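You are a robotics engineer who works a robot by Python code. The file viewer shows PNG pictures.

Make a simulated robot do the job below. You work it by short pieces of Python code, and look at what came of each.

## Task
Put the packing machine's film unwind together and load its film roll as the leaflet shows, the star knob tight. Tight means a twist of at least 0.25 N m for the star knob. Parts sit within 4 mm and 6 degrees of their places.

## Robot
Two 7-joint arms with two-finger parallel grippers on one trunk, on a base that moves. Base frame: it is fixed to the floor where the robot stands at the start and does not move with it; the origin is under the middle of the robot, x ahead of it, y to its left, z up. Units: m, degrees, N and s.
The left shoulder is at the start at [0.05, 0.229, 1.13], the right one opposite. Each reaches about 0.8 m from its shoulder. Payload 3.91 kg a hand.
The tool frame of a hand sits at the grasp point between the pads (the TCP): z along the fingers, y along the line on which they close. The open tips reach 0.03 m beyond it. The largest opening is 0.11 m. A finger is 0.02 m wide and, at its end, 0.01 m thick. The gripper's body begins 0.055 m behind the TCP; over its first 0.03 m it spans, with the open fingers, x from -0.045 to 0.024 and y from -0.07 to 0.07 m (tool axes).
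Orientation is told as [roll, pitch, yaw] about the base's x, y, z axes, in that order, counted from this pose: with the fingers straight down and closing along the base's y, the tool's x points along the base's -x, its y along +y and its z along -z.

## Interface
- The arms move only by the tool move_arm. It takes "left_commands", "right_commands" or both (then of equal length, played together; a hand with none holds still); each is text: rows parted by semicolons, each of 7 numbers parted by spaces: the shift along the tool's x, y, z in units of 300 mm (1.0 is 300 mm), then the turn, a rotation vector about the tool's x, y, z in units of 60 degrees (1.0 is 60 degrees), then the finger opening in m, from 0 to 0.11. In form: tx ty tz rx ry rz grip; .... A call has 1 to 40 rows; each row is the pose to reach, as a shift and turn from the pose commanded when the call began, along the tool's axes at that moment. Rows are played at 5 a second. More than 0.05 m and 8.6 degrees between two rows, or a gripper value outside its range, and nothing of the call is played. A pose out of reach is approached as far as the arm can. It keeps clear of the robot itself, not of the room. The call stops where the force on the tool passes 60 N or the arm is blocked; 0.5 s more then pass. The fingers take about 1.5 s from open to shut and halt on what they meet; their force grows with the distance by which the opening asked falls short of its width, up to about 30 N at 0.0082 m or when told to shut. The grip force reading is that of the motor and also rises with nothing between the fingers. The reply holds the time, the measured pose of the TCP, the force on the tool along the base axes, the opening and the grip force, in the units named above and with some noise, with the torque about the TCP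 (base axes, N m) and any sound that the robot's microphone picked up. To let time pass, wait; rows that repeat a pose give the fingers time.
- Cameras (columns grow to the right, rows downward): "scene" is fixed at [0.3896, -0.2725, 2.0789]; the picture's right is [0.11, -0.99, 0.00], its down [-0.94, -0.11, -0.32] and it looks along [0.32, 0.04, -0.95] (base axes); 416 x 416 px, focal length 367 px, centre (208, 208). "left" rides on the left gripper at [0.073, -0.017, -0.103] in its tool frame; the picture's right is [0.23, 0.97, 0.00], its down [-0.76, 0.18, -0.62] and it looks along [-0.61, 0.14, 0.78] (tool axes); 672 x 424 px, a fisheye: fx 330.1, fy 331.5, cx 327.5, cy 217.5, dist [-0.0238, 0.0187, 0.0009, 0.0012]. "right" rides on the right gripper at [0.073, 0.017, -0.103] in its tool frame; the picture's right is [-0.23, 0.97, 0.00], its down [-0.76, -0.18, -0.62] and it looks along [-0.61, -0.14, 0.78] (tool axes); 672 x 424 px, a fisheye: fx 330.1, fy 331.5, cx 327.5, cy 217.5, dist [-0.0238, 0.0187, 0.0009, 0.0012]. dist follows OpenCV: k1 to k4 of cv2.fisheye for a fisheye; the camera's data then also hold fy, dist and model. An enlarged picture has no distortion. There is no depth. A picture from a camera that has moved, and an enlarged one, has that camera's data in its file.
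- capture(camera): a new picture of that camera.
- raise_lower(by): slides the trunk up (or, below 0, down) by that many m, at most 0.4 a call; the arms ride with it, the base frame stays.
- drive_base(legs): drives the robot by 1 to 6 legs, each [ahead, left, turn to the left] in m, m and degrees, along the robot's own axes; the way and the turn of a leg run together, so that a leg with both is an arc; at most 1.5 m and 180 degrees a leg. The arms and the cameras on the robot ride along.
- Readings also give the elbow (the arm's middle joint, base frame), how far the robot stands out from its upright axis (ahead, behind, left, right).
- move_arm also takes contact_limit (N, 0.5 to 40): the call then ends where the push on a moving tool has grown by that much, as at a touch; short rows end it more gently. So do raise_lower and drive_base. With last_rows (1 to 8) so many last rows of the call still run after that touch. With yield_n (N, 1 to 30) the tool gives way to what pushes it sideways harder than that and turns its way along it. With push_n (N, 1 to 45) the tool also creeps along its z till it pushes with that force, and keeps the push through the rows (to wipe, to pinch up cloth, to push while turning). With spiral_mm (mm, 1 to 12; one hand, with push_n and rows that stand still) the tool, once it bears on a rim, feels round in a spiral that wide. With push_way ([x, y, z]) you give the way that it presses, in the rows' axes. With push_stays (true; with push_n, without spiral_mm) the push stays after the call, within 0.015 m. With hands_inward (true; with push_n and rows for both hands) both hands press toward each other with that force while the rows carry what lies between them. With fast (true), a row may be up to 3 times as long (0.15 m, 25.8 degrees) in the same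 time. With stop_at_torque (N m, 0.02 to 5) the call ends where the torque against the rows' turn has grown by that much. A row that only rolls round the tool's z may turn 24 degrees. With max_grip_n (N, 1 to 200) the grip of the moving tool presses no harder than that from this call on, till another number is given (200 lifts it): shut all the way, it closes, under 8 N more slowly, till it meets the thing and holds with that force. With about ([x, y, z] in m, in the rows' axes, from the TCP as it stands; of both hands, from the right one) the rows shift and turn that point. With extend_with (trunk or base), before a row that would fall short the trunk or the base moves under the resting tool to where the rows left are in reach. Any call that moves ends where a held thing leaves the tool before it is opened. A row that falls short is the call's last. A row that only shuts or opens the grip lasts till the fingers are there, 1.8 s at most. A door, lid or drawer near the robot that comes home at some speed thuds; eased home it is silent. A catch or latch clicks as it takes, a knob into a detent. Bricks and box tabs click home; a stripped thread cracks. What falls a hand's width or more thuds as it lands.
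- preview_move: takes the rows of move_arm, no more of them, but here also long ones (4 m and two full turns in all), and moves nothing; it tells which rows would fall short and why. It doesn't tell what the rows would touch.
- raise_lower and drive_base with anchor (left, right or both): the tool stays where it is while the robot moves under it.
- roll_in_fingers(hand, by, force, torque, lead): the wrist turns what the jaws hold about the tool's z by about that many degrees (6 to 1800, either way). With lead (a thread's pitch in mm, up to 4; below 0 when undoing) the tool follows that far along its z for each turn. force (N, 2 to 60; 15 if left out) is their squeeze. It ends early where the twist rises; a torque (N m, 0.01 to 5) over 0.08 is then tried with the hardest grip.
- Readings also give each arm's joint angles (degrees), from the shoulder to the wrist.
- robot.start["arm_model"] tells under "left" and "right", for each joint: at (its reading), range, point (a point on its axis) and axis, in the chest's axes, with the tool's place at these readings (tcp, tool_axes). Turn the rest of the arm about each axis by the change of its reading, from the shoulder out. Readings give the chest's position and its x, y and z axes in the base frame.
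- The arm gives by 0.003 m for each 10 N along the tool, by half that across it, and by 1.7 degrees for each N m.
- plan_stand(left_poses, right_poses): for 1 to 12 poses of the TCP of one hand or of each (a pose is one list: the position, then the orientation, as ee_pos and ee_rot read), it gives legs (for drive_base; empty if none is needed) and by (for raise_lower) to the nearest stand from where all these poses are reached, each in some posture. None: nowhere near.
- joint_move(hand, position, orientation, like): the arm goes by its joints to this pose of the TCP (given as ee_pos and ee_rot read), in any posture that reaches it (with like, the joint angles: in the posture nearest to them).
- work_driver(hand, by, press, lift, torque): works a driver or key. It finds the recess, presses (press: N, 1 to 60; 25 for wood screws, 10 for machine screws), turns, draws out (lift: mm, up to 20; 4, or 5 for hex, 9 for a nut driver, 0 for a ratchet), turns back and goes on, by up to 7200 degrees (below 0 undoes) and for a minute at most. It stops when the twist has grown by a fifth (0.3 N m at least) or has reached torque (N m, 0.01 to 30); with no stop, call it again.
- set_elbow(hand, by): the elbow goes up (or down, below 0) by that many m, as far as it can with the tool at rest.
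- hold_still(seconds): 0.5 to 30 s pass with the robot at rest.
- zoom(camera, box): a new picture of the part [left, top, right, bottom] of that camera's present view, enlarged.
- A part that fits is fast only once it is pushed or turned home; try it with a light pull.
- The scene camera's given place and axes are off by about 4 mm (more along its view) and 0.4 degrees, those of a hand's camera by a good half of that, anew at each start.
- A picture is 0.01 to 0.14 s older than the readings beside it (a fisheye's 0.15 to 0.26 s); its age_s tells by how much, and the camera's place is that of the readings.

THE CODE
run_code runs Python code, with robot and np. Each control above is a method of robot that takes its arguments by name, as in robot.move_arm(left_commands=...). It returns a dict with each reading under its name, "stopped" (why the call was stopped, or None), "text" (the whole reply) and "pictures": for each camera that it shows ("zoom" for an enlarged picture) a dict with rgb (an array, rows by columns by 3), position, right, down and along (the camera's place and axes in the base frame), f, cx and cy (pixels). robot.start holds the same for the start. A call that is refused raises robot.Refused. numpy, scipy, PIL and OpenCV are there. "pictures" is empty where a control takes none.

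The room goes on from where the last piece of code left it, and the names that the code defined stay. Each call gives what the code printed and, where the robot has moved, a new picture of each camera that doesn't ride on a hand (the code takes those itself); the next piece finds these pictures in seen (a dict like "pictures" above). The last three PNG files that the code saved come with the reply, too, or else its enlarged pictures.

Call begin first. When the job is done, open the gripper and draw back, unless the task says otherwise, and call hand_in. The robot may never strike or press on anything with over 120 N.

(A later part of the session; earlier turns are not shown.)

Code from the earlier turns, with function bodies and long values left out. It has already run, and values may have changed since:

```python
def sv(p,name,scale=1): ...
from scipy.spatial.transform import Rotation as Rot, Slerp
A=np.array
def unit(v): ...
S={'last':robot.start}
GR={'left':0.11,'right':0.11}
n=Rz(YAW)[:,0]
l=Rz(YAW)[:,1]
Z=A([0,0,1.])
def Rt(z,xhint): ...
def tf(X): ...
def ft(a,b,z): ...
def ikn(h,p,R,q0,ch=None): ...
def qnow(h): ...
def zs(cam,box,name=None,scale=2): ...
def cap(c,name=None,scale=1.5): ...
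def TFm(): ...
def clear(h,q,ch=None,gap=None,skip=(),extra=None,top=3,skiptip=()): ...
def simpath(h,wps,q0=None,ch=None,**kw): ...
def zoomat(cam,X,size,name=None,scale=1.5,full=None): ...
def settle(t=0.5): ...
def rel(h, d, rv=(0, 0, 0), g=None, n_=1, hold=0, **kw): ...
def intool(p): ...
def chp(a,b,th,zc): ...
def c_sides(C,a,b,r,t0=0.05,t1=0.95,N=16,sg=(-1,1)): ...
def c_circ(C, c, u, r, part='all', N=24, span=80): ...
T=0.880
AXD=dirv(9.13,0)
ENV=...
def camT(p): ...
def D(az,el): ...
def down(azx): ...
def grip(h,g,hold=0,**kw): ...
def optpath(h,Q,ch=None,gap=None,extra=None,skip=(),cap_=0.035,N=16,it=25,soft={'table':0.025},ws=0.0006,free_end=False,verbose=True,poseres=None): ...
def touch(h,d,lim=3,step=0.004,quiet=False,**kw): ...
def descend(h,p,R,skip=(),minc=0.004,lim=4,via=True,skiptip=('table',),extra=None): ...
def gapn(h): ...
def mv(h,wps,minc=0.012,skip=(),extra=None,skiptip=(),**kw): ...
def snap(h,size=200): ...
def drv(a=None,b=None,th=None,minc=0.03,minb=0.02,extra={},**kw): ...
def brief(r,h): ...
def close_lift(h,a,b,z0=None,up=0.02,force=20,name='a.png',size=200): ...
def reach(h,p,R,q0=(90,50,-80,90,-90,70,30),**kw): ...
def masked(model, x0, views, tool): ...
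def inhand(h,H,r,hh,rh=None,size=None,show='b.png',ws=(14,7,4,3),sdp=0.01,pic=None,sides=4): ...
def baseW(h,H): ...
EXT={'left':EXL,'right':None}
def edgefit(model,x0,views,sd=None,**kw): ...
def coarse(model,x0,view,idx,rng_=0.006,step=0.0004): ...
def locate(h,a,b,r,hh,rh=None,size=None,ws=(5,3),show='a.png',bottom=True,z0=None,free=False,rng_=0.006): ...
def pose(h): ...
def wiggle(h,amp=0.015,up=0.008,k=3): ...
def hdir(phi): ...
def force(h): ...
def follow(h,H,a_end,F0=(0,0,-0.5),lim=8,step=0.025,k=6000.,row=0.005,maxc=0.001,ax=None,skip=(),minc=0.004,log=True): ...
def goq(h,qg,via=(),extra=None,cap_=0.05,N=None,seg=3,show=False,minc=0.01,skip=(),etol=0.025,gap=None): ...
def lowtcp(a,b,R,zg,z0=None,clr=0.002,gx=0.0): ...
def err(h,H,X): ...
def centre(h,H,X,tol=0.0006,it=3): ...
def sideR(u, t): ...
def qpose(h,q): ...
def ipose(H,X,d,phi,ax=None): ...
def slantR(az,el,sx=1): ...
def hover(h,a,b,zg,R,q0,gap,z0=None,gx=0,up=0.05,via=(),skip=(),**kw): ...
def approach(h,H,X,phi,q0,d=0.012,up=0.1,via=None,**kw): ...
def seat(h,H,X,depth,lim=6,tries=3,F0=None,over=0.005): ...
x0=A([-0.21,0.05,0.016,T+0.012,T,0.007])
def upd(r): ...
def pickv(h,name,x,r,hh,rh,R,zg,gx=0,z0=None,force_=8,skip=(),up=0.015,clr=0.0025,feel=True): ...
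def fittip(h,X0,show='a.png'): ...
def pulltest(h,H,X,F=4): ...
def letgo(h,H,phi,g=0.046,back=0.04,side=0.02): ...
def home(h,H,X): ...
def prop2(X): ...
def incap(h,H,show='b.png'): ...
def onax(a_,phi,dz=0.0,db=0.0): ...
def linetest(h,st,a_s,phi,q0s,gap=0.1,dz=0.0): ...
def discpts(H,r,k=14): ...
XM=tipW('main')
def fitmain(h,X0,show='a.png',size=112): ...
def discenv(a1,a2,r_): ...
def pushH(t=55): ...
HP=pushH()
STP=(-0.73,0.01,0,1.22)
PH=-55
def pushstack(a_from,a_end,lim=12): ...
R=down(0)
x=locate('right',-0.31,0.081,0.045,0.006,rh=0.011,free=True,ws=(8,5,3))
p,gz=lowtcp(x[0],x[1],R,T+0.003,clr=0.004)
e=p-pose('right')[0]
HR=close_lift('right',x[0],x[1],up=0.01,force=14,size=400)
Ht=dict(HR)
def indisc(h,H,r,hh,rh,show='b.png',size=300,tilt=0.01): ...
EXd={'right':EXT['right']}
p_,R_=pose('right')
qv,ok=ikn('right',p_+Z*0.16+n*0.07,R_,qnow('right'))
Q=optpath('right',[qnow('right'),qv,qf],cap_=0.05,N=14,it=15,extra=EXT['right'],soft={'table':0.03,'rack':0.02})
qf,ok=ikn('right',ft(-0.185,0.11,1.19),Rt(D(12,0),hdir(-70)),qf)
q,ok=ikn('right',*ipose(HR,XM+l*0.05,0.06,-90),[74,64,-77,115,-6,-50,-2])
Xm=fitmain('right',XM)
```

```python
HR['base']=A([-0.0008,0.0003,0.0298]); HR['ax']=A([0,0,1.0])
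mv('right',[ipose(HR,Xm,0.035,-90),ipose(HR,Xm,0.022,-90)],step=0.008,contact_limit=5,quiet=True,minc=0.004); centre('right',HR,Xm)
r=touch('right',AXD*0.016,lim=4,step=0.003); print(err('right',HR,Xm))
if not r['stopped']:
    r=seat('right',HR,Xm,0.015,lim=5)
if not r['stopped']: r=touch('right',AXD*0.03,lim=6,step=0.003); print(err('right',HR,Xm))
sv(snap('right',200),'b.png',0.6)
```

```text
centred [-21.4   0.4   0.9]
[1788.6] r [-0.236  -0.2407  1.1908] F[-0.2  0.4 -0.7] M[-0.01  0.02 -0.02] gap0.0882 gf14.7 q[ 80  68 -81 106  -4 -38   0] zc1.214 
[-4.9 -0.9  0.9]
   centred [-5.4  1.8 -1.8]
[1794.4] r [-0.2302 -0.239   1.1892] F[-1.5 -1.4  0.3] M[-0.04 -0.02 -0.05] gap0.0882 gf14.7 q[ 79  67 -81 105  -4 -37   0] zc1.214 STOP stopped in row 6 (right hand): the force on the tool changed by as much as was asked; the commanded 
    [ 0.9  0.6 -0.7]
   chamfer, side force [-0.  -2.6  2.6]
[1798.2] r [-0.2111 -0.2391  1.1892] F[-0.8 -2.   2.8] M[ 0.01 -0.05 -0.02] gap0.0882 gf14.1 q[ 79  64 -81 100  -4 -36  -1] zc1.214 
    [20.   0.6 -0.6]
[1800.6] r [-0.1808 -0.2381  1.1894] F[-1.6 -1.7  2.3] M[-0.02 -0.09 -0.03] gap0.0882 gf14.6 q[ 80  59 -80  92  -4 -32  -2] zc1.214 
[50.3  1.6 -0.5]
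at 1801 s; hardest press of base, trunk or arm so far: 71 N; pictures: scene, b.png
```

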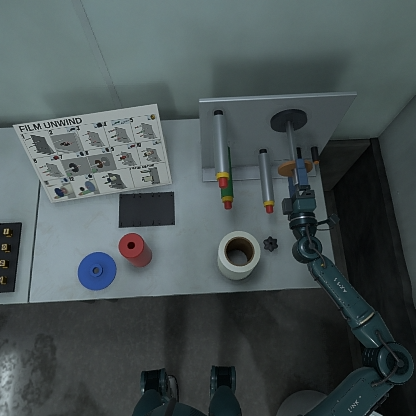

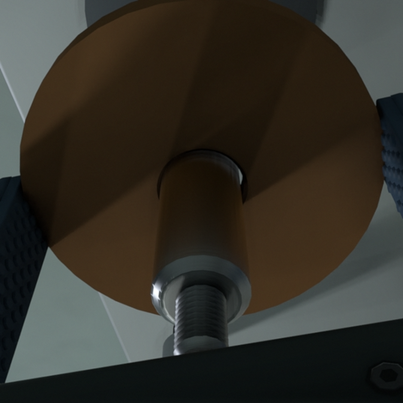

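```python
aD=tf(baseW('right',HR))[0]; grip('right',0.108,hold=1); EXT['right']=None
touch('right',-AXD*0.09,lim=4,step=0.006,quiet=True); ENV['stack']=discenv(aD-0.008,-0.005,0.05)
qf,ok=ikn('right',*ipose(HP,XM+hdir(PH)*0.05,0.0,PH),[70,75,-50,105,115,-55,40],chp(*STP)); print(qf.round(),ok)
GR['right']=0.032; goq('right',qf,minc=0.025)
drv(b=0.01); drv(a=-0.73); print(err('right',HP,XM))
pushstack(aD-0.008,-0.0242)
```

```text
[1801.5] r [-0.1803 -0.2376  1.1882] F[ 0.6 -1.   0.5] M[-0.01 -0.02  0.02] gap0.1081 gf0.0 q[ 80  59 -80  92  -4 -33  -2] zc1.214 
[ 70.  77. -49. 103. 117. -56.  40.] True
  path 10 worst 0.048 main tip 1
[1813.2] r [-0.3526 -0.2048  1.2243] F[0.7 0.5 0.5] M[ 0.01 -0.02 -0.01] gap0.0323 gf0.0 q[ 80  79 -61 103 120 -53  38] zc1.217 
stand [-0.8583  0.0112 -0.2521  1.2175] None sweep ((0.1106, 'main', 'tip', 'right'), (0.0886, 'drum', 'foot')) []
stand [-0.7281  0.0121 -0.2577  1.217 ] None sweep ((0.0304, 'main', 'tip', 'right'), (0.0894, 'drum', 'foot')) []
[ -0.1 -43.7  23. ]
   centred [29.8 -0.2 -0.3]
   [-0.1414 -0.2394  1.1893] [-0.3 -0.2 -0.3] (0.0419, 'main', 'body') 
   [-0.1124 -0.239   1.19  ] [-1.4  0.1  0.5] (0.0416, 'main', 'body') 
   [-0.0806 -0.2388  1.1915] [-0.2  0.8  0.8] (0.0405, 'main', 'cam') 
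   [-0.0513 -0.2385  1.1881] [-0.1 -0.3  0.8] (0.0375, 'main', 'cam') 
   [-0.0256 -0.2413  1.1893] [-9.2  0.6 -1.1] (0.022, 'plate', 'tip') 
   [-0.0247 -0.24    1.1895] [-9.5 -0.6 -0.5] (0.0221, 'plate', 'tip') STOP
at 1831 s; hardest press of base, trunk or arm so far: 71 N; pictures: scene, a.png, b.png
```

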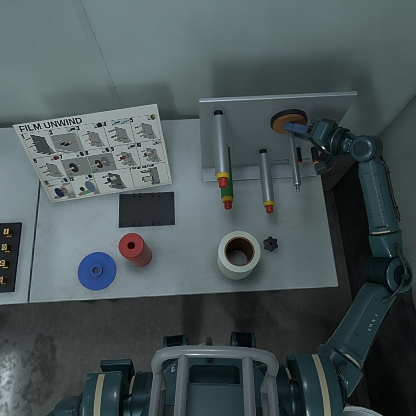

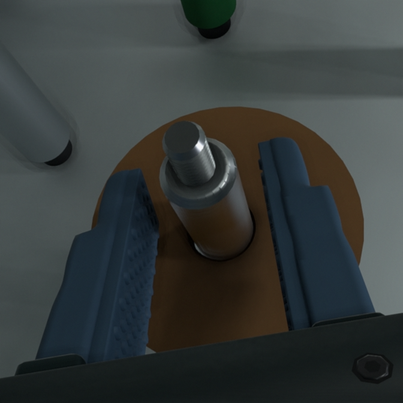

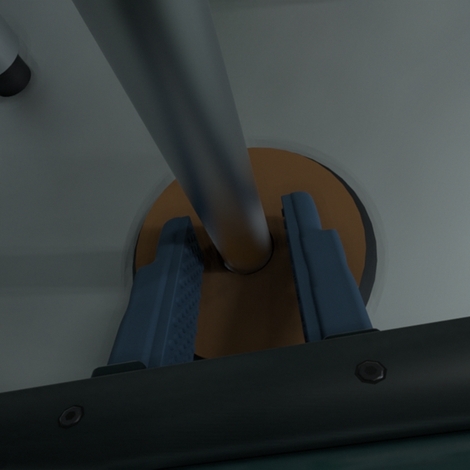

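```python
ENV['stack']=discenv(-0.0252,-0.0052,0.05)
touch('right',-AXD*0.025,lim=12,step=0.005,quiet=True)
mv('right',[ipose(HP,Xm+hdir(PH)*0.04,-0.12,PH),ipose(HP,Xm+hdir(PH)*0.06,0.06,PH)],minc=0.002,quiet=True)
zoomat('scene',ft(-0.03,-0.2376,1.19),70,'c.png',0.8)
q,ok=ikn('right',ft(-0.345,-0.15,1.17),down(-70),[95,65,-75,122,105,-90,-40]); print(q.round(),ok,clear('right',q,gap=0.095))
GR['right']=0.095; goq('right',q,minc=0.025)
drv(a=-0.75,b=0.21)
R=down(-90); pc=ft(-0.3025,0.2196,T+0.164+0.03-0.048)
q,ok,mg,cl=reach('right',pc+Z*0.085,R,[105,30,-90,100,100,-95,-20],gap=0.095); print(q.round(),ok,mg,cl, reach('right',pc,R,q,gap=0.095,skip=('core',)))
goq('right',q,minc=0.025)
cap('right','b.png',1.0); x=locate('right',-0.3025,0.2196,0.037,0.164,rh=0.012,size=330,bottom=False,free=True,ws=(8,5,3))
```

```text
[ 102.   43.  -76.  113.  107. -107.  -37.] True [(0.099, 'roll', 'tip'), (0.1022, 'kA', 'finger'), (0.1069, 'main', 'body')]
  path 8 worst 0.05 main finger 3
[1843.8] r [-0.346  -0.1497  1.171 ] F[-0.6 -1.4  0.5] M[0.   0.01 0.02] gap0.0951 gf0.1 q[ 104   43  -79  112  108 -105  -38] zc1.214 
stand [-0.7509  0.2097 -0.1654  1.2136] None sweep ((0.078, 'kA', 'finger', 'right'), (0.1329, 'drum', 'foot')) []
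[102.  12. -90.  86. 102. -93. -15.] True 22 (0.0392, 'core', 'tip') (array([ 94.998 ,  12.0495, -95.8049,  88.4661,  95.0296, -85.3832, -14.1954]), True, 30, (0.1049, 'rack', 'tip'))
  path 6 worst 0.039 core tip 5
[1850.0] r [-0.3042  0.2182  1.1114] F[-0.3  0.8 -0.3] M[ 0.03 -0.01  0.01] gap0.0951 gf0.2 q[103  12 -90  86 102 -93 -15] zc1.214 
  edges 47 of 60 inl 42 med 0.15
  located [-0.3039  0.2186  0.0362  1.0434  0.88    0.0093]
at 1850 s; hardest press of base, trunk or arm so far: 71 N; pictures: scene, c.png, b.png, a.png
```

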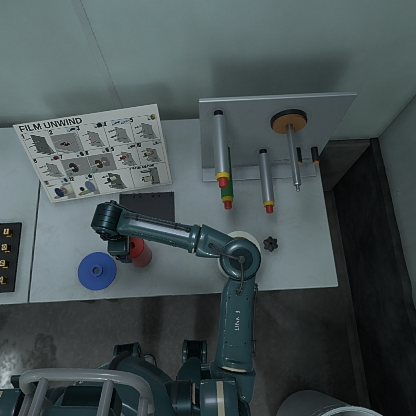

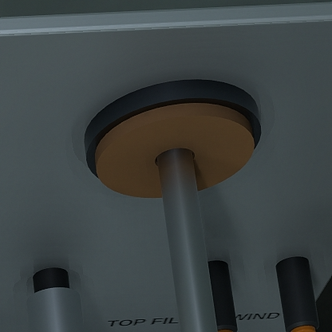

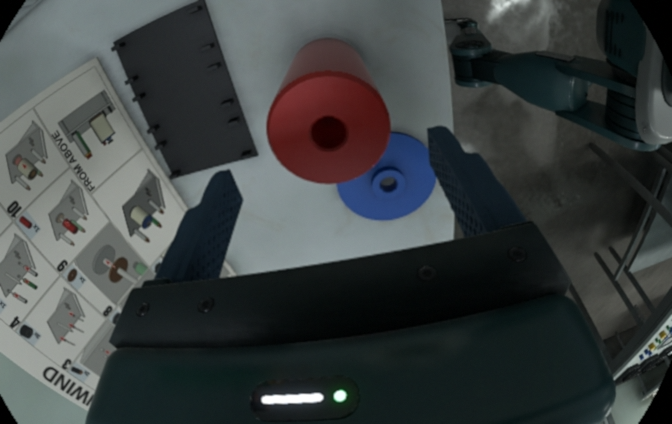

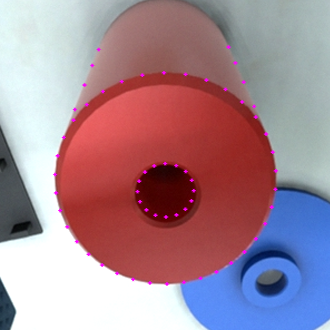

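```python
pic=S['pic']; qq=camT(pic)
def mcore(x,q,i):
    C=q['position']; top=ft(x[0],x[1],x[2]); bot=ft(x[0],x[1],T); return [c_circ(C,top,Z,0.037,'all',48),c_sides(C,bot,top,0.037,0.05,0.9,14),c_circ(C,bot,Z,0.037,'near',20,60)]
xc=edgefit(mcore,[x[0],x[1],1.04],[(pic,qq)],sd=[.01,.01,.01],ws=(10,6,3),show='b.png',w_=400,gain=2); print(xc)
pc=ft(xc[0],xc[1],T+0.164+0.03-0.048)
descend('right',pc,R,skip=('core',),minc=0.004); settle(); e=pc-pose('right')[0]; print(e@TFm()); e[2]=0
if np.linalg.norm(e)>0.001: rel('right',e)
settle(1); F_0=force('right'); HR=close_lift('right',xc[0],xc[1],up=0.012,force=200,size=400); print(force('right')-F_0)
```

```text
edges 80 of 96 inl 78 med 0.31
[-0.3035  0.2204  1.0392]
[1854.7] r [-0.3028  0.2195  1.0233] F[ 0.6 -0.6  0.3] M[ 0.02 -0.    0.  ] gap0.0951 gf0.1 q[ 94  12 -96  88  95 -85 -14] zc1.216 
     clear [(0.1026, 'rack', 'tip'), (0.1107, 'kA', 'fore')]
[-0.0008  0.0009  0.0025]
[1858.1] r [-0.3033  0.2211  1.0231] F[ 0.1 -0.2  0.8] M[0.06 0.07 0.01] gap0.0725 gf30.0 q[ 94  12 -96  88  95 -85 -14] zc1.216 
[1860.6] r [-0.3045  0.2211  1.0366] F[ 0.4  0.3 -4.2] M[-0.04 -0.04  0.04] gap0.0725 gf30.1 q[ 95  12 -95  88  96 -87 -14] zc1.216 
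  gap 0.0725 -> 0.0725 loc [ 0.0005 -0.0001  0.1431]
[ 0.7  0.5 -4.3]
at 1861 s; hardest press of base, trunk or arm so far: 71 N; pictures: scene, b.png, a.png
```

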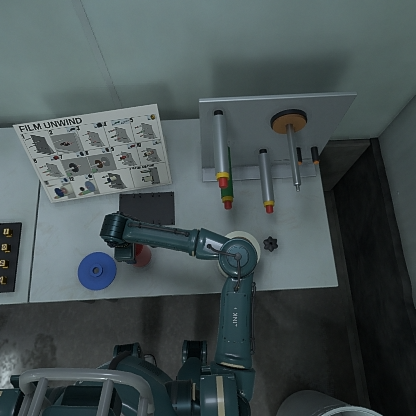

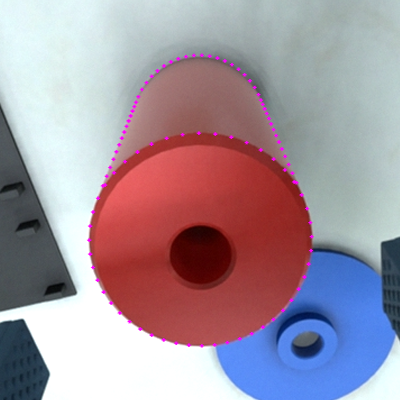

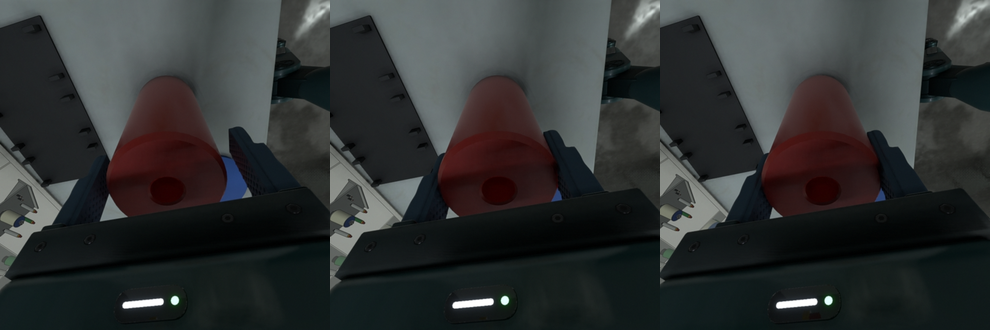

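```python
del ENV['core']; HR.update(u=-HR['R'].T@Z,r=0.037,L=0.159); HR['base']=HR['loc'].copy(); HR['ax']=HR['u']; HR['loc']=HR['base']-HR['u']*0.0795
def fitax(h,H,show='b.png',size=330):
    p0,R=pose(h); p=zoomat(h,p0+R@H['loc'],size); q=intool(p); u0=A([0,0,1.0]); L=H['L']; r=H['r']; c=H['loc']
    def geo(x): u=unit(u0+A([x[3],x[4],0])); return c+x[:3],u
    def m(x,q,i):
        C=q['position']; cc,u=geo(x); a_,b_=cc-u*L/2,cc+u*L/2; return [c_sides(C,a_,b_,r,0.03,0.97,24),c_circ(C,a_,u,r,'all',40),c_circ(C,b_,u,r,'near',20,60)]
    x0=np.zeros(5); views=[(p,q)]; x=edgefit(masked(m,x0,views,[(np.zeros(3),np.eye(3),gapn(h))]),x0,views,sd=[.002,.001,.002,0.02,0.02],ws=(12,7,4,3),show=show,w_=400,gain=2.2)
    cc,u=geo(x); print('  base',cc+u*L/2,'tilt',np.degrees(x[3:]).round(2),'rear',cc-u*L/2); return cc+u*L/2,u
b0,u0=fitax('right',HR)
EXT['right']=([HR['base']-HR['ax']*d_ for d_ in np.linspace(0.025,0.14,7)],0.042); EXd={'right':EXT['right']}
p_,R_=pose('right'); wps=[(p_+Z*0.04,R_)]
for t in (0.33,0.66,1): wps.append((p_+Z*(0.04+0.135*t)+n*0.06*t-l*0.02*t,Rot.from_rotvec(-l*np.radians(90*t)).as_matrix()@R_))
print(TFm().T@wps[-1][1]); print(simpath('right',wps,extra=EXT['right']))
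```

```text
edges 71 of 87 inl 68 med 0.17
  base [ 0.0003 -0.0001  0.1436] tilt [-0.41 -0.21] rear [ 0.0014  0.0005 -0.0154]
[[-0.0017 -0.0017  1.    ]
 [-1.     -0.0061 -0.0018]
 [ 0.0061 -1.     -0.0017]]
{'ok': True, 'worst': (0.0094, 'table', 'held'), 'margin': 19.3, 'q': array([ 117.,   12., -115.,  118.,   19.,  -96.,   27.])}
at 1861 s; hardest press of base, trunk or arm so far: 71 N; pictures: b.png
```

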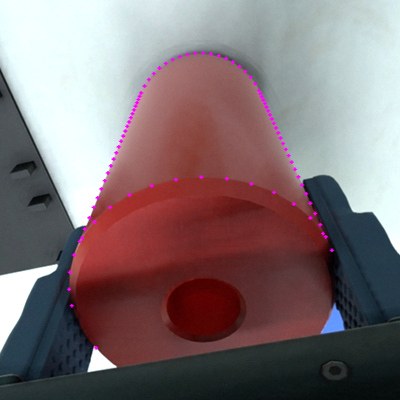

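```python
mv('right',wps,extra=EXT['right'],minc=0.005,step=0.015); b1,u1=fitax('right',HR,show=None)
drv(a=-0.92,extra=EXd); drv(b=0.12,extra=EXd); drv(th=-10,extra=EXd); print(tf(pose('right')[0]))
HR['base']=b1; HR['ax']=u1
q,ok=ikn('right',*ipose(HR,Xm+l*0.05,0.045,-90),[75,62,-76,117,-3,-42,-4]); print(q.round(),ok,clear('right',q,extra=EXT['right']))
goq('right',q,minc=0.015,N=10)
b1,u1=fitax('right',HR,show=None); cap('right','b.png',1.2)
```

```text
[1864.3] r [-0.2434  0.199   1.2112] F[ 1.1  0.2 -4.6] M[-0.03  0.25 -0.02] gap0.0725 gf29.8 q[ 117   12 -115  118   20  -96   27] zc1.213 
     clear [(0.1724, 'kA', 'elbow'), (0.181, 's1', 'elbow')]
  edges 76 of 87 inl 75 med 0.32
  base [ 0.0003 -0.      0.1432] tilt [-0.48 -0.24] rear [ 0.0016  0.0006 -0.0158]
stand [-0.9163  0.2092 -0.0081  1.2135] None sweep ((0.1722, 'leaf', 'held', 'right'), (0.1719, 'legL', 'shin')) []
stand [-0.9166  0.1188 -0.0138  1.2125] None sweep ((0.1213, 'kA', 'held', 'right'), (0.185, 'drum', 'shin')) []
stand [ -0.9162   0.1188 -10.0636   1.2125] None sweep ((0.0546, 'kA', 'held', 'right'), (0.1837, 'drum', 'shin')) []
[-0.4188  0.0212  1.2112]
[ 75.  60. -77. 121.  -3. -50.  -5.] True [(0.0249, 'main', 'held'), (0.108, 'roll', 'finger'), (0.113, 'kA', 'held')]
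  path 10 worst 0.025 main held 9
[1876.1] r [-0.3896 -0.1867  1.1904] F[-0.2 -0.2 -4.9] M[0.02 0.29 0.01] gap0.0725 gf29.9 q[ 82  61 -83 121  -1 -50  -3] zc1.201 
  edges 84 of 87 inl 77 med 0.33
  base [0.0003 0.     0.1433] tilt [-0.43 -0.2 ] rear [ 0.0016  0.0006 -0.0157]
at 1876 s; hardest press of base, trunk or arm so far: 71 N; pictures: scene, b.png
```

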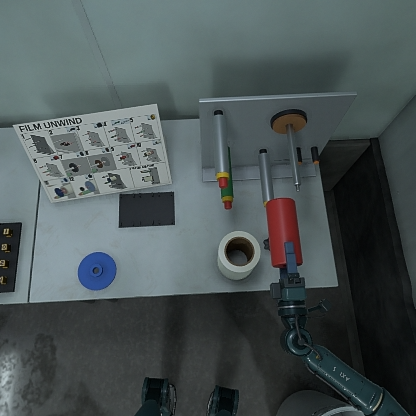

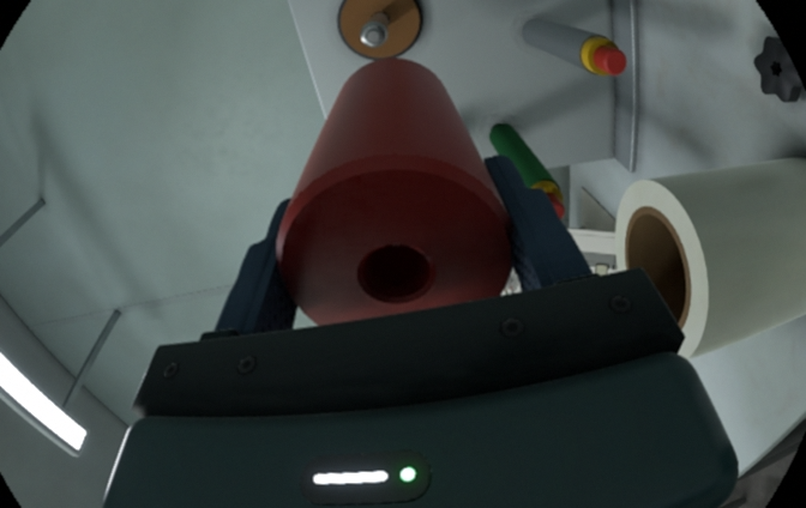

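```python
Xm2=fitmain('right',XM); HR['ax']=unit((u1+HR['u'])/2); print(HR['ax'])
def orient(h,H,X,phi,d):
    settle(); p,R=ipose(H,X,d,phi); p_,R_=pose(h); rv=np.degrees(Rot.from_matrix(R@R_.T).as_rotvec()); print('   turn',(rv@TFm()).round(2),'shift',((p-p_)@TFm()*1000).round(1)); 
    if np.linalg.norm(rv)>0.35: rel(h,p-p_,rv)
mv('right',[ipose(HR,Xm2,0.04,-90),ipose(HR,Xm2,0.024,-90)],step=0.008,contact_limit=5,quiet=True,minc=0.004)
orient('right',HR,Xm2,-90,0.023); centre('right',HR,Xm2)
r=touch('right',AXD*0.016,lim=4,step=0.003); print(err('right',HR,Xm2))
if not r['stopped']: r=seat('right',HR,Xm2,0.02,lim=7)
```

```text
edges 45 of 64 inl 40 med 0.21
  main off (b,z) mm [-0.76  0.27]
[-0.0047 -0.0026  1.    ]
   turn [-0.2  -0.15  0.06] shift [ 2.7 -0.6 -2.1]
   centred [-22.9   0.4   1.4]
[1884.9] r [-0.3515 -0.2363  1.1945] F[ 0.1 -0.5 -4.8] M[-0.01  0.3   0.04] gap0.0725 gf30.6 q[ 82  62 -81 110   1 -38  -5] zc1.201 
[-7.   0.4  2.9]
   centred [-7.7 -1.2 -1. ]
[1893.0] r [-0.3191 -0.2389  1.19  ] F[-0.   1.  -4.3] M[0.01 0.24 0.07] gap0.0725 gf29.9 q[ 83  57 -83 102  -1 -35  -3] zc1.204 
    [25.5 -1.7 -0.9]
at 1893 s; hardest press of base, trunk or arm so far: 71 N; pictures: scene, a.png
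```

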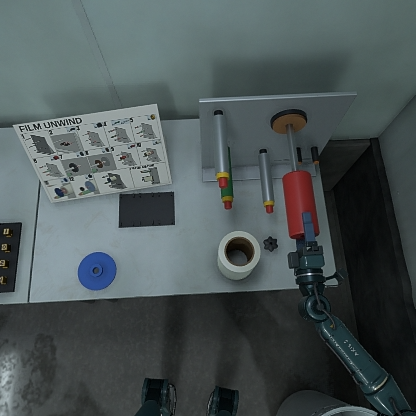

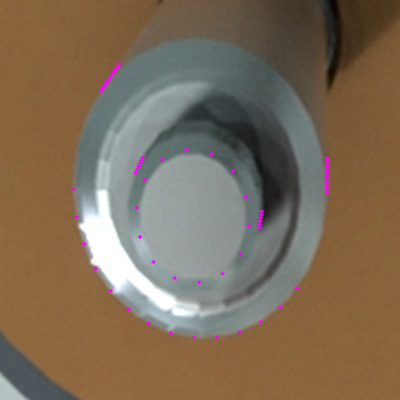

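```python
r=follow('right',HR,-0.02,F0=(0,0,-4.4),lim=10,skip=('main','stack'),k=5000.,maxc=0.0012)
print(err('right',HR,Xm2)); cap('right','b.png',1.0); zoomat('scene',ft(-0.1,-0.2376,1.19),110,'a.png',1)
```

```text
[-0.1509 -0.2394  1.1897] [-0.   0.6 -5.1] (0.116, 'roll', 'body') mg 45.5  []
   [-0.1254 -0.2403  1.1896] [ 0.2  1.6 -3.5] (0.1156, 'roll', 'body') mg 51.9  []
   [-0.1021 -0.2398  1.1892] [-0.3 -1.3 -5. ] (0.1164, 'roll', 'body') mg 59.0  []
   [-0.0766 -0.2395  1.1883] [-0.2 -0.7 -4.9] (0.1156, 'roll', 'body') mg 62.9  []
   [-0.0508 -0.2395  1.1886] [-0.4  1.4 -7.6] (0.1161, 'rC', 'finger') mg 58.0  []
   [-0.0271 -0.2395  1.1891] [-0.9  1.  -6.3] (0.1142, 'cC', 'body') mg 52.1  []
   [-0.027  -0.2395  1.189 ] [-4.8 -1.3 -4.2] (0.1128, 'cC', 'body') mg 49.2 STOP []
[1903.9] r [-0.1702 -0.2383  1.1895] F[-4.8 -1.3 -4.2] M[0.01 0.2  0.08] gap0.0725 gf30.2 q[ 86  29 -83  54   1 -15  -7] zc1.204 STOP stopped in row 3 (right hand): the force on the tool changed by as much as was asked; the commanded 
[174.3  -1.1  -1.6]
at 1904 s; hardest press of base, trunk or arm so far: 71 N; pictures: scene, b.png, a.png
```

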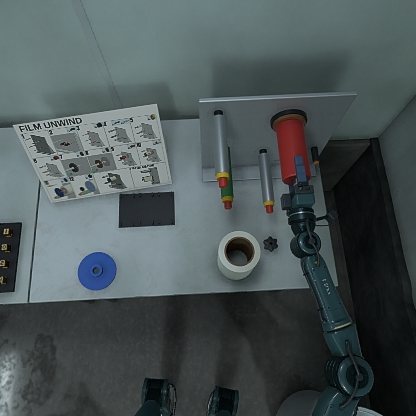

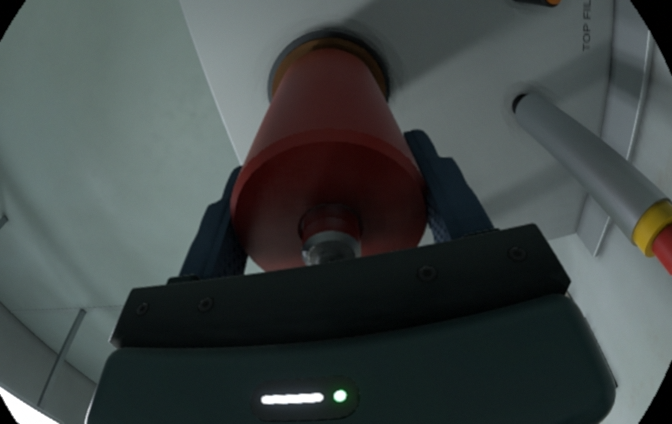

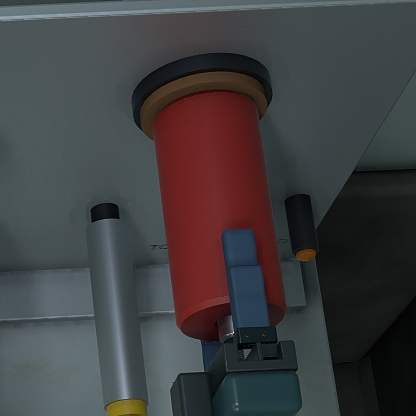

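```python
rel('right',-Z*0.001); grip('right',0.096,hold=1); EXT['right']=None
touch('right',-AXD*0.10,lim=4,step=0.006,quiet=True); settle()
ENV['stack']=discenv(-0.0252,-0.0052,0.05); ENV['coreM']=discenv(-0.19,-0.025,0.037)
p=zoomat('right',XM,200); q=camT(p); sv(p,'b.png',0.9)
def m(x,q,i):
    C=q['position']; t=ft(x[0],x[1],x[2]); c=ft(x[3],x[1],x[2]-0.0005)
    return [c_circ(C,t+AXD*0.0016,AXD,0.01,'far',14,70),c_circ(C,t-AXD*0.0157,AXD,0.0042,'all',14),c_circ(C,c,AXD,0.034,'all',40),c_circ(C,c+AXD*0.003,AXD,0.037,'far',20,60)]
x=edgefit(m,[-0.2013,-0.2385,1.19,-0.188],[(p,q)],sd=[0,.003,.003,.003],ws=(14,8,4,3),show='a.png',w_=450,gain=2); print(x)
zoomat('scene',ft(-0.11,-0.2376,1.19),100,'c.png',1)
```

```text
[1906.1] r [-0.169  -0.2394  1.1901] F[-0.9  0.2 -1.2] M[ 0.01 -0.02 -0.01] gap0.0963 gf0.1 q[ 85  29 -83  54   1 -15  -7] zc1.204 
  edges 35 of 88 inl 28 med 0.49
[-0.2013 -0.2398  1.1894 -0.189 ]
at 1911 s; hardest press of base, trunk or arm so far: 71 N; pictures: scene, b.png, a.png, c.png
```

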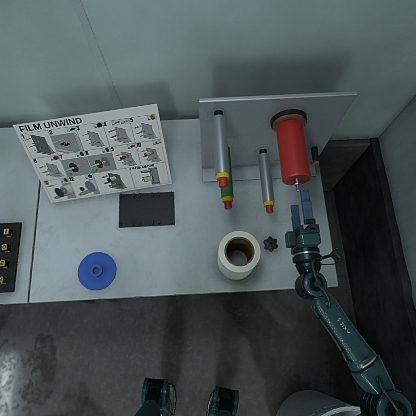

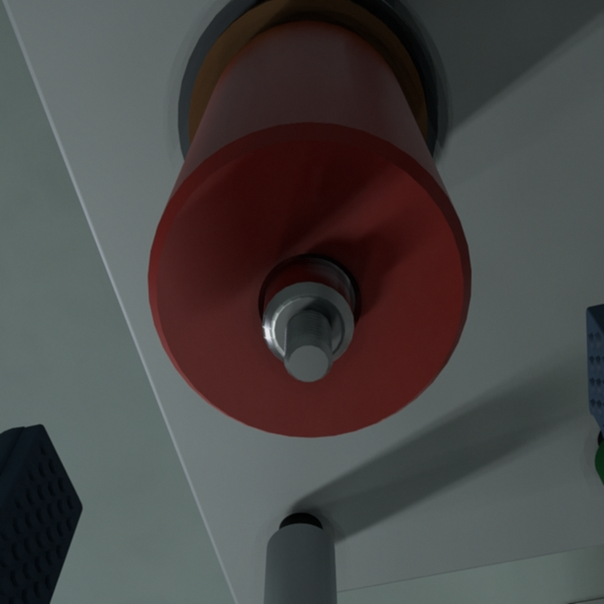

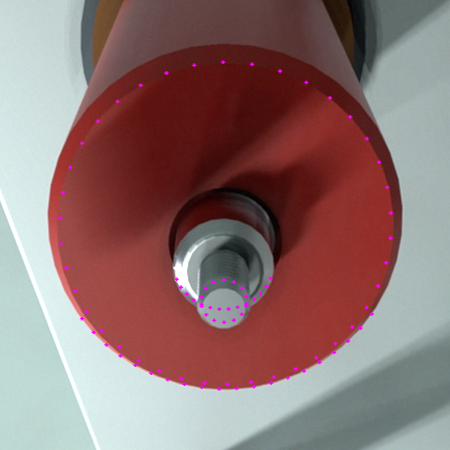

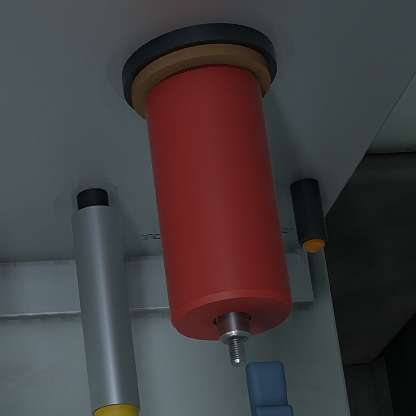

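```python
STF=(-0.80,0.12,0,1.22); cF=A([-0.3363,-0.0883])
def wallpose(c,azw,depth=0.065):
    w=D(azw,0); return ft(c[0],c[1],T+0.16+0.03-depth)+w*0.049,down(azw-90)
for azw in (0,-30,-45,-60,-90):
    p,R=wallpose(cF,azw); o=reach('right',p,R,[95,40,-90,105,95,-85,-10],ch=chp(*STF),gap=0.042,skip=('roll',)); o2=reach('right',p+Z*0.09,R,o[0],ch=chp(*STF),gap=0.042,skip=('roll',))
    print(azw,o[0].round(),o[1:],o2[1:])
print(qnow('right').round(),tf(pose('right')[0]))
```

```text
0 [ 90.  41. -95.  89.  90. -85. -42.] (True, 30, (0.0163, 'kB', 'body')) (True, 20, (0.039, 'kA', 'body'))
-30 [ 91.  45. -95.  91.  90. -85. -14.] (True, 30, (0.0478, 'kB', 'plug')) (True, 20, (0.0629, 'kA', 'flange'))
-45 [ 91.  47. -96.  93.  90. -85.   1.] (True, 30, (0.0543, 'kB', 'plug')) (True, 20, (0.0752, 'kA', 'flange'))
-60 [ 91.  50. -96.  96.  90. -85.  16.] (True, 30, (0.0672, 'kC', 'body')) (True, 20, (0.0764, 'main', 'body'))
-90 [ 92.  54. -97. 102.  90. -85.  48.] (True, 30, (0.0719, 'knob', 'tip')) (True, 20, (0.1022, 'main', 'body'))
[ 82.  48. -80.  88.   0. -30.  -7.] [-0.2677 -0.2376  1.1892]
at 1911 s; hardest press of base, trunk or arm so far: 71 N; pictures: none, as the robot has not moved
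```

```python
p,R=wallpose(cF,-30); qh,ok=ikn('right',p+Z*0.105-n*0.015,R,[97,42,-90,90,97,-94,-14],chp(*STF)); print(qh.round(),ok,tf(qpose('right',qh)[0]))
GR['right']=0.044; goq('right',qh,minc=0.025)
drv(th=0); drv(a=-0.80,b=0.12); print(tf(pose('right')[0]))
settle(); pic=zoomat('right',ft(*cF,T+0.16),380); qq=camT(pic); sv(pic,'b.png',0.9)
def mroll(x,q,i):
    C=q['position']; top=ft(x[0],x[1],x[2]); return [c_circ(C,top,Z,x[3],'all',48),c_circ(C,top,Z,x[4],'all',36),c_circ(C,top,Z,x[5],'all',36),c_sides(C,ft(x[0],x[1],T),top,x[3],0.05,0.9,10)]
x0=A([*cF,T+0.16,0.06,0.038,0.043]); mm=masked(mroll,x0,[(pic,qq)],[(*pose('right'),gapn('right'))])
xr=edgefit(mm,x0,[(pic,qq)],sd=[.01,.01,0,.002,.002,.002],ws=(10,6,3),show='a.png',w_=450,gain=1.8); print(xr)
```

```text
[100.  46. -90.  93.  97. -97. -12.] True [-0.4736 -0.1941  1.0943]
  path 9 worst 0.044 main tip 1
[1918.7] r [-0.4737 -0.1952  1.0937] F[-0.3  0.   1. ] M[ 0.02 -0.02  0.  ] gap0.044 gf0.1 q[ 98  46 -88  93  96 -97 -12] zc1.212 
SWEEP? ((0.0235, 'roll', 'tip', 'right'), (0.1848, 'drum', 'shin'))
Traceback (most recent call last):
  File "code277", line 3, in <module>
    drv(th=0); drv(a=-0.80,b=0.12); print(tf(pose('right')[0]))
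    ~~~^^^^^^
  File "code79", line 9, in drv
    if (w[0][0]<minc and 'anchor' not in kw) or w[1][0]<minb: print('SWEEP?',w); raise RuntimeError('sweep')
                                                                                 ^^^^^^^^^^^^^^^^^^^^^^^^^^^
RuntimeError: sweep
at 1919 s; hardest press of base, trunk or arm so far: 71 N; pictures: scene
```

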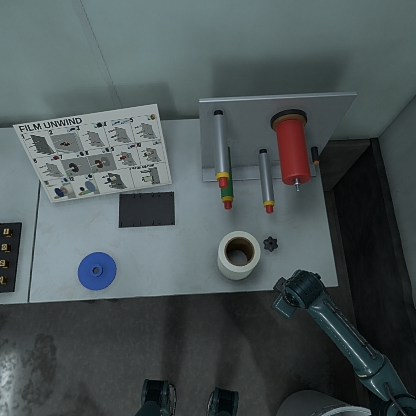

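```python
p_,R_=pose('right'); mv('right',(p_+Z*0.03,R_),quiet=True)
drv(th=0); drv(a=-0.80,b=0.12); print(tf(pose('right')[0]))
settle(); pic=zoomat('right',ft(*cF,T+0.16),380); qq=camT(pic); sv(pic,'b.png',0.9)
def mroll(x,q,i):
    C=q['position']; top=ft(x[0],x[1],x[2]); return [c_circ(C,top,Z,x[3],'all',48),c_circ(C,top,Z,x[4],'all',36),c_circ(C,top,Z,x[5],'all',36),c_sides(C,ft(x[0],x[1],T),top,x[3],0.05,0.9,10)]
x0=A([*cF,T+0.16,0.06,0.038,0.043]); mm=masked(mroll,x0,[(pic,qq)],[(*pose('right'),gapn('right'))])
xr=edgefit(mm,x0,[(pic,qq)],sd=[.01,.01,0,.002,.002,.002],ws=(10,6,3),show='a.png',w_=450,gain=1.8); print(xr)
```

```text
stand [-0.9167  0.1209 -0.0081  1.2109] None sweep ((0.0519, 'roll', 'tip', 'right'), (0.185, 'drum', 'shin')) []
stand [-0.8001  0.1193 -0.0081  1.2127] None sweep ((0.05, 'roll', 'tip', 'right'), (0.1858, 'drum', 'shin')) []
[-0.3104 -0.1143  1.1208]
  edges 124 of 126 inl 123 med 0.06
[-0.3374 -0.0897  1.04    0.0596  0.038   0.043 ]
at 1922 s; hardest press of base, trunk or arm so far: 71 N; pictures: scene, b.png, a.png
```

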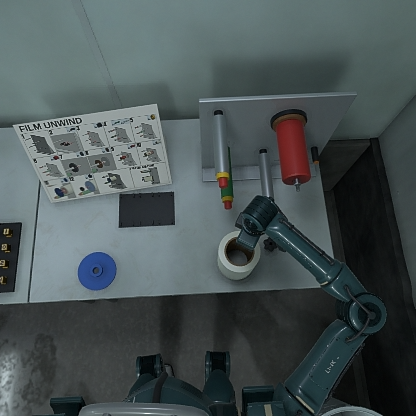

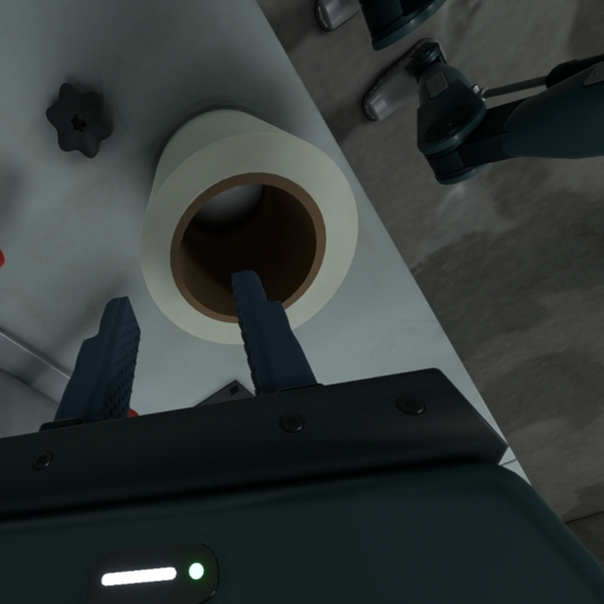

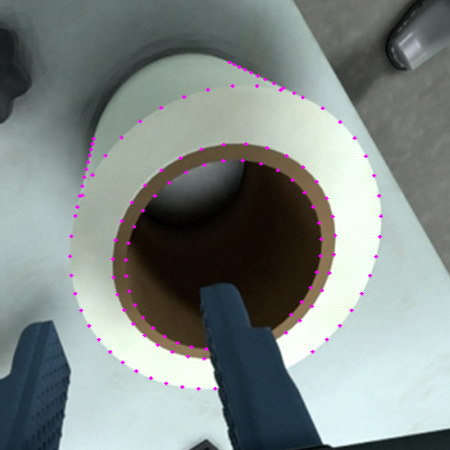

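```python
cF=xr[:2]; p,R=wallpose(cF,-30); p=p-D(-30,0)*0.0008
descend('right',p,R,skip=('roll',),minc=0.004); settle(); e=p-pose('right')[0]; print(e@TFm()); e[2]=0
if np.linalg.norm(e)>0.001: rel('right',e)
settle(1); F_0=force('right'); HR=close_lift('right',cF[0],cF[1],up=0.014,force=200,size=400); print(force('right')-F_0)
```

```text
[1928.0] r [-0.2958 -0.1154  1.0051] F[0.6 0.3 0.3] M[-0.   -0.01 -0.02] gap0.044 gf0.0 q[ 88  45 -90  91  88 -88 -14] zc1.214 
     clear [(0.0492, 'kB', 'plug'), (0.0574, 's2', 'plug')]
[ 0.0001  0.0015 -0.0003]
[1930.9] r [-0.2963 -0.112   1.0059] F[-1.4 -0.4 -0.1] M[ 0.03  0.04 -0.04] gap0.0228 gf29.7 q[ 88  45 -90  92  88 -88 -14] zc1.214 
[1933.6] r [-0.2945 -0.1126  1.0188] F[-1.3 -1.1 -9.1] M[-0.21 -0.41  0.03] gap0.0228 gf30.1 q[ 89  45 -90  91  89 -90 -14] zc1.214 
  gap 0.0228 -> 0.0228 loc [0.0018 0.047  0.1258]
[-1.6 -2.1 -8.8]
at 1934 s; hardest press of base, trunk or arm so far: 71 N; pictures: scene, a.png
```

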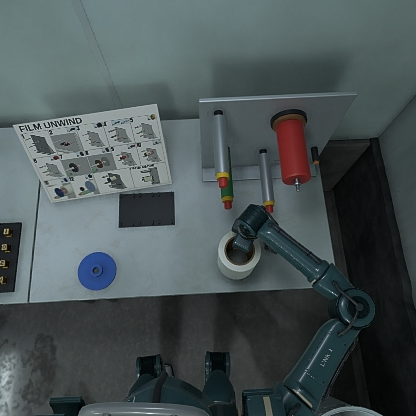

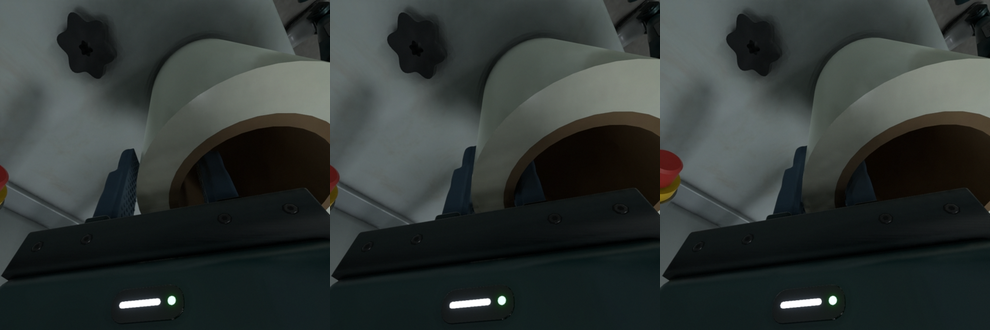

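```python
del ENV['roll']
def fitroll(h,H,show='b.png'):
    p=zs(h,[250,0,672,422]); q=intool(p); c=H['loc']-A([0,0,0.16])
    def geo(x): u=unit(A([x[3],x[4],1.0])); return c+x[:3],u
    def m(x,q,i):
        C=q['position']; t,u=geo(x); b=t+u*0.16; return [c_circ(C,t,u,0.0598,'all',60),c_circ(C,t,u,0.038,'all',48),c_circ(C,t,u,0.043,'all',48),c_sides(C,t,b,0.0598,0.05,0.95,20),c_circ(C,b,u,0.0598,'near',24,40)]
    x0=np.zeros(5); views=[(p,q)]; x=edgefit(masked(m,x0,views,[(np.zeros(3),np.eye(3),gapn(h))]),x0,views,sd=[.003,.003,.003,0.02,0.02],ws=(16,9,5,3),show=show,w_=450,gain=2.0)
    t,u=geo(x); print('  rear',t,'front',t+u*0.16,'tilt',np.degrees(x[3:]).round(2)); return t+u*0.16,u
b0,u0=fitroll('right',HR,None); wiggle('right',amp=0.008,up=0.008,k=2); settle(4); b1,u1=fitroll('right',HR); print(gapn('right'))
```

```text
edges 136 of 149 inl 133 med 0.12
  rear [ 0.0005  0.0486 -0.0345] front [0.0014 0.0483 0.1255] tilt [ 0.3 -0.1]
[1936.3] r [-0.294  -0.1122  1.0205] F[-0.3  0.4 -9.7] M[-0.27 -0.38  0.  ] gap0.0227 gf29.6 q[ 89  45 -89  91  89 -90 -14] zc1.214 
  edges 130 of 149 inl 129 med 0.11
  rear [ 0.0006  0.0486 -0.0345] front [0.0014 0.0483 0.1255] tilt [ 0.3  -0.09]
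0.0227
at 1941 s; hardest press of base, trunk or arm so far: 71 N; pictures: scene, b.png
```

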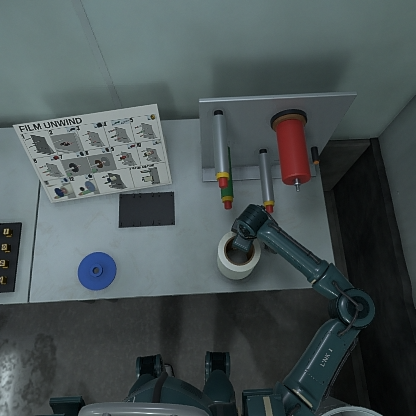

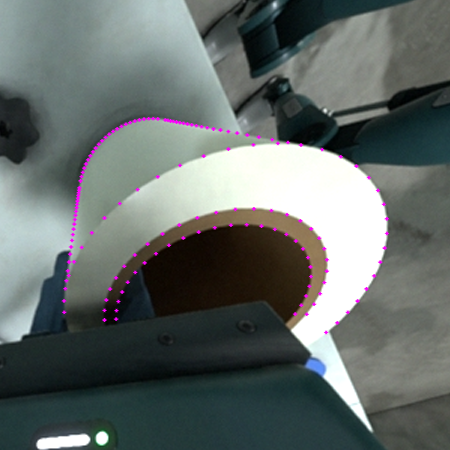

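```python
HR.update(base=b1,ax=u1,r=0.06,L=0.16)
def rollpts(H):
    u=H['ax']; e1=unit(np.cross([0,1,0],u)); e2=np.cross(u,e1); t=np.linspace(0,2*np.pi,14,endpoint=False)
    return ([H['base']-u*d_+0.048*(np.cos(a_)*e1+np.sin(a_)*e2) for d_ in (0.01,0.045,0.08,0.115,0.15) for a_ in t],0.016)
EXT['right']=rollpts(HR); EXd={'right':EXT['right']}
p_,R_=pose('right'); mv('right',[(p_+Z*0.03,R_),(ft(-0.29,-0.125,1.075),down(-90))],extra=EXT['right'],minc=0.005,step=0.012)
drv(a=-0.94,b=0.12,extra=EXd)
XC=ft(-0.188,-0.2385,1.1895)   # the core's outer end
p,R=ipose(HR,XC,0.06,-90); print(tf(p),TFm().T@R)
q,ok=ikn('right',p,R,[82,70,-83,121,-1,-45,-3]); print(q.round(),ok,clear('right',q,extra=EXT['right']))
p_,R_=pose('right'); wps=[]
for t in np.linspace(0,1,7)[1:]:
    Rm=Rot.from_rotvec(Rot.from_matrix(R@R_.T).as_rotvec()*t).as_matrix()@R_; wps.append((p_+(p-p_)*A([t,t,min(1,t*1.4)]),Rm))
for i in range(1,7): print(simpath('right',wps[:i],extra=EXT['right']))
```

```text
[1943.3] r [-0.2897 -0.1252  1.0745] F[-0.5 -0.1 -9.6] M[ 0.05 -0.48  0.01] gap0.0227 gf30.0 q[ 94  46 -86  90  92 -96 -46] zc1.215 
     clear [(0.0648, 'kB', 'body'), (0.0698, 'cB', 'body')]
stand [-0.9412  0.119  -0.1127  1.2155] None sweep ((0.0374, 'knob', 'held', 'right'), (0.1815, 'drum', 'shin')) []
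[-0.3734 -0.2374  1.238 ] [[ 0.0031 -0.0016  1.    ]
 [-1.     -0.      0.0031]
 [ 0.     -1.     -0.0016]]
[ 86.  78. -82. 117.   8. -39.  -8.] True [(0.0391, 'main', 'held'), (0.0526, 'coreM', 'held'), (0.1167, 'kC', 'held')]
{'ok': True, 'worst': (0.0737, 'table', 'held'), 'margin': 21.1, 'q': array([ 97.,  53., -84.,  99.,  85., -90., -44.])}
{'ok': True, 'worst': (0.0737, 'table', 'held'), 'margin': 21.1, 'q': array([ 98.,  59., -82., 106.,  76., -82., -43.])}
{'ok': True, 'worst': (0.0737, 'table', 'held'), 'margin': 21.1, 'q': array([ 99.,  65., -80., 112.,  67., -74., -41.])}
{'ok': True, 'worst': (0.065, 'main', 'held'), 'margin': 21.1, 'q': array([ 98.,  70., -79., 115.,  56., -64., -39.])}
{'ok': True, 'worst': (0.04, 'main', 'held'), 'margin': 21.1, 'q': array([ 93.,  75., -79., 118.,  38., -50., -30.])}
{'ok': True, 'worst': (0.0361, 'main', 'held'), 'margin': 21.1, 'q': array([ 84.,  78., -78., 117.,   8., -39.,  -9.])}
at 1945 s; hardest press of base, trunk or arm so far: 71 N; pictures: scene
```

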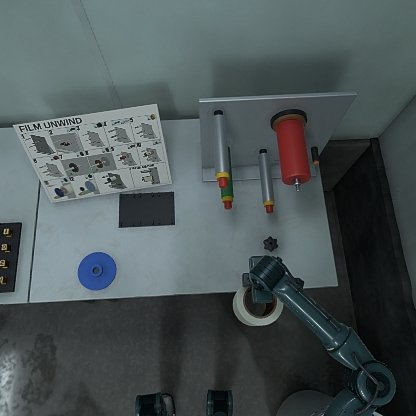

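```python
mv('right',wps,extra=EXT['right'],minc=0.02,step=0.012); settle(1)
b1,u1=fitroll('right',HR,'b.png'); HR.update(base=b1,ax=u1)
orient('right',HR,XC,-90,0.05); orient('right',HR,XC,-90,0.05); centre('right',HR,XC); brief(S['last'],'right')
zoomat('scene',ft(-0.25,-0.2376,1.19),130,'a.png',1)
```

```text
[1950.8] r [-0.373  -0.2353  1.239 ] F[-0.1  0.3 -9.6] M[-0.    0.43 -0.02] gap0.0228 gf29.8 q[ 84  78 -78 117  10 -39 -10] zc1.212 
     clear [(0.1266, 'main', 'tip'), (0.1519, 'coreM', 'tip')]
  edges 134 of 149 inl 129 med 0.21
  rear [ 0.0006  0.0486 -0.0344] front [0.0016 0.0482 0.1256] tilt [ 0.37 -0.16]
   turn [-0.1   0.06 -0.1 ] shift [ 9.6 -1.5 -0.6]
   turn [-0.1   0.06 -0.1 ] shift [ 9.6 -1.5 -0.5]
   centred [-60.4  -1.5   0. ]
[1955.7] r [-0.3739 -0.2391  1.2379] F[-0.4 -0.2 -8.6] M[ 0.02  0.39 -0.03] gap0.0228 gf30.4 q[ 83  78 -78 117   9 -39 -10] zc1.212
at 1956 s; hardest press of base, trunk or arm so far: 71 N; pictures: scene, b.png, a.png
```

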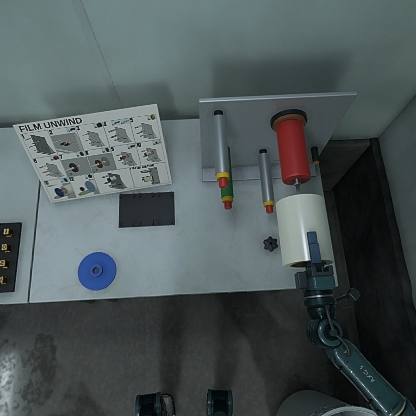

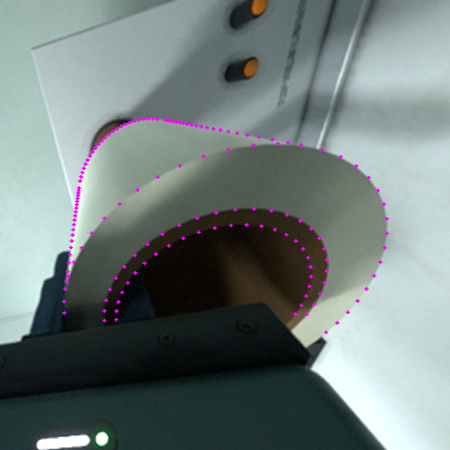

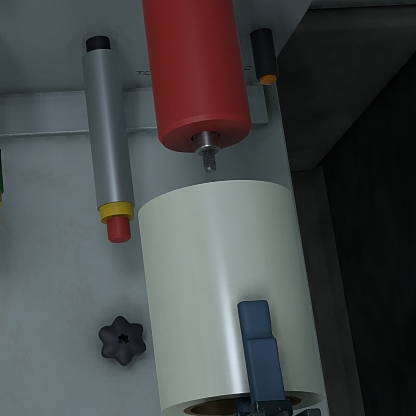

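```python
r=touch('right',AXD*0.05,lim=5,step=0.005); print(err('right',HR,XC))
assert not r['stopped']
r=seat('right',HR,XC,0.015,lim=8)
if not r['stopped']:
    r=follow('right',HR,-0.188+0.088,F0=(0,0,-9.2),lim=12,skip=('main','stack','coreM'),k=5000.,maxc=0.0012,step=0.018)
print(err('right',HR,XC)); fitroll('right',HR,None); zoomat('scene',ft(-0.18,-0.2376,1.19),130,'a.png',1)
```

```text
[1958.3] r [-0.3235 -0.2385  1.2381] F[ 0.1  0.8 -9.8] M[0.   0.45 0.02] gap0.0228 gf29.8 q[ 84  70 -79 106   7 -35  -9] zc1.216 
[-9.6 -1.   1.5]
   centred [-9.6  0.2  0.5]
[1964.9] r [-0.292  -0.2381  1.2369] F[  0.   0. -10.] M[-0.05  0.45  0.  ] gap0.0228 gf29.8 q[ 84  65 -78  98   7 -33 -11] zc1.216 
    [22.  -0.8  0.3]
   [-0.1486 -0.2384  1.1898] [ 0.6 -0.8 -9. ] (0.1772, 'cA', 'tip') mg 50.2  []
   [-0.1317 -0.239   1.191 ] [-0.1  0.5 -9.3] (0.1718, 'kA', 'plug') mg 54.7  []
   [-0.1124 -0.2378  1.1902] [-0.6 -0.5 -9.4] (0.1635, 'kA', 'plug') mg 59.6  []
   [-0.1004 -0.2395  1.1924] [  0.6   0.  -10.4] (0.1556, 'kA', 'plug') mg 63.5  []
[1969.8] r [-0.2265 -0.2387  1.2392] F[  0.6   0.  -10.4] M[-0.01  0.47 -0.05] gap0.0228 gf30.6 q[ 86  54 -79  80   8 -26 -14] zc1.216 
[87.6 -1.   2.9]
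  edges 126 of 149 inl 122 med 0.18
  rear [ 0.0006  0.0486 -0.0345] front [0.0016 0.0481 0.1255] tilt [ 0.34 -0.19]
at 1970 s; hardest press of base, trunk or arm so far: 71 N; pictures: scene, a.png
```

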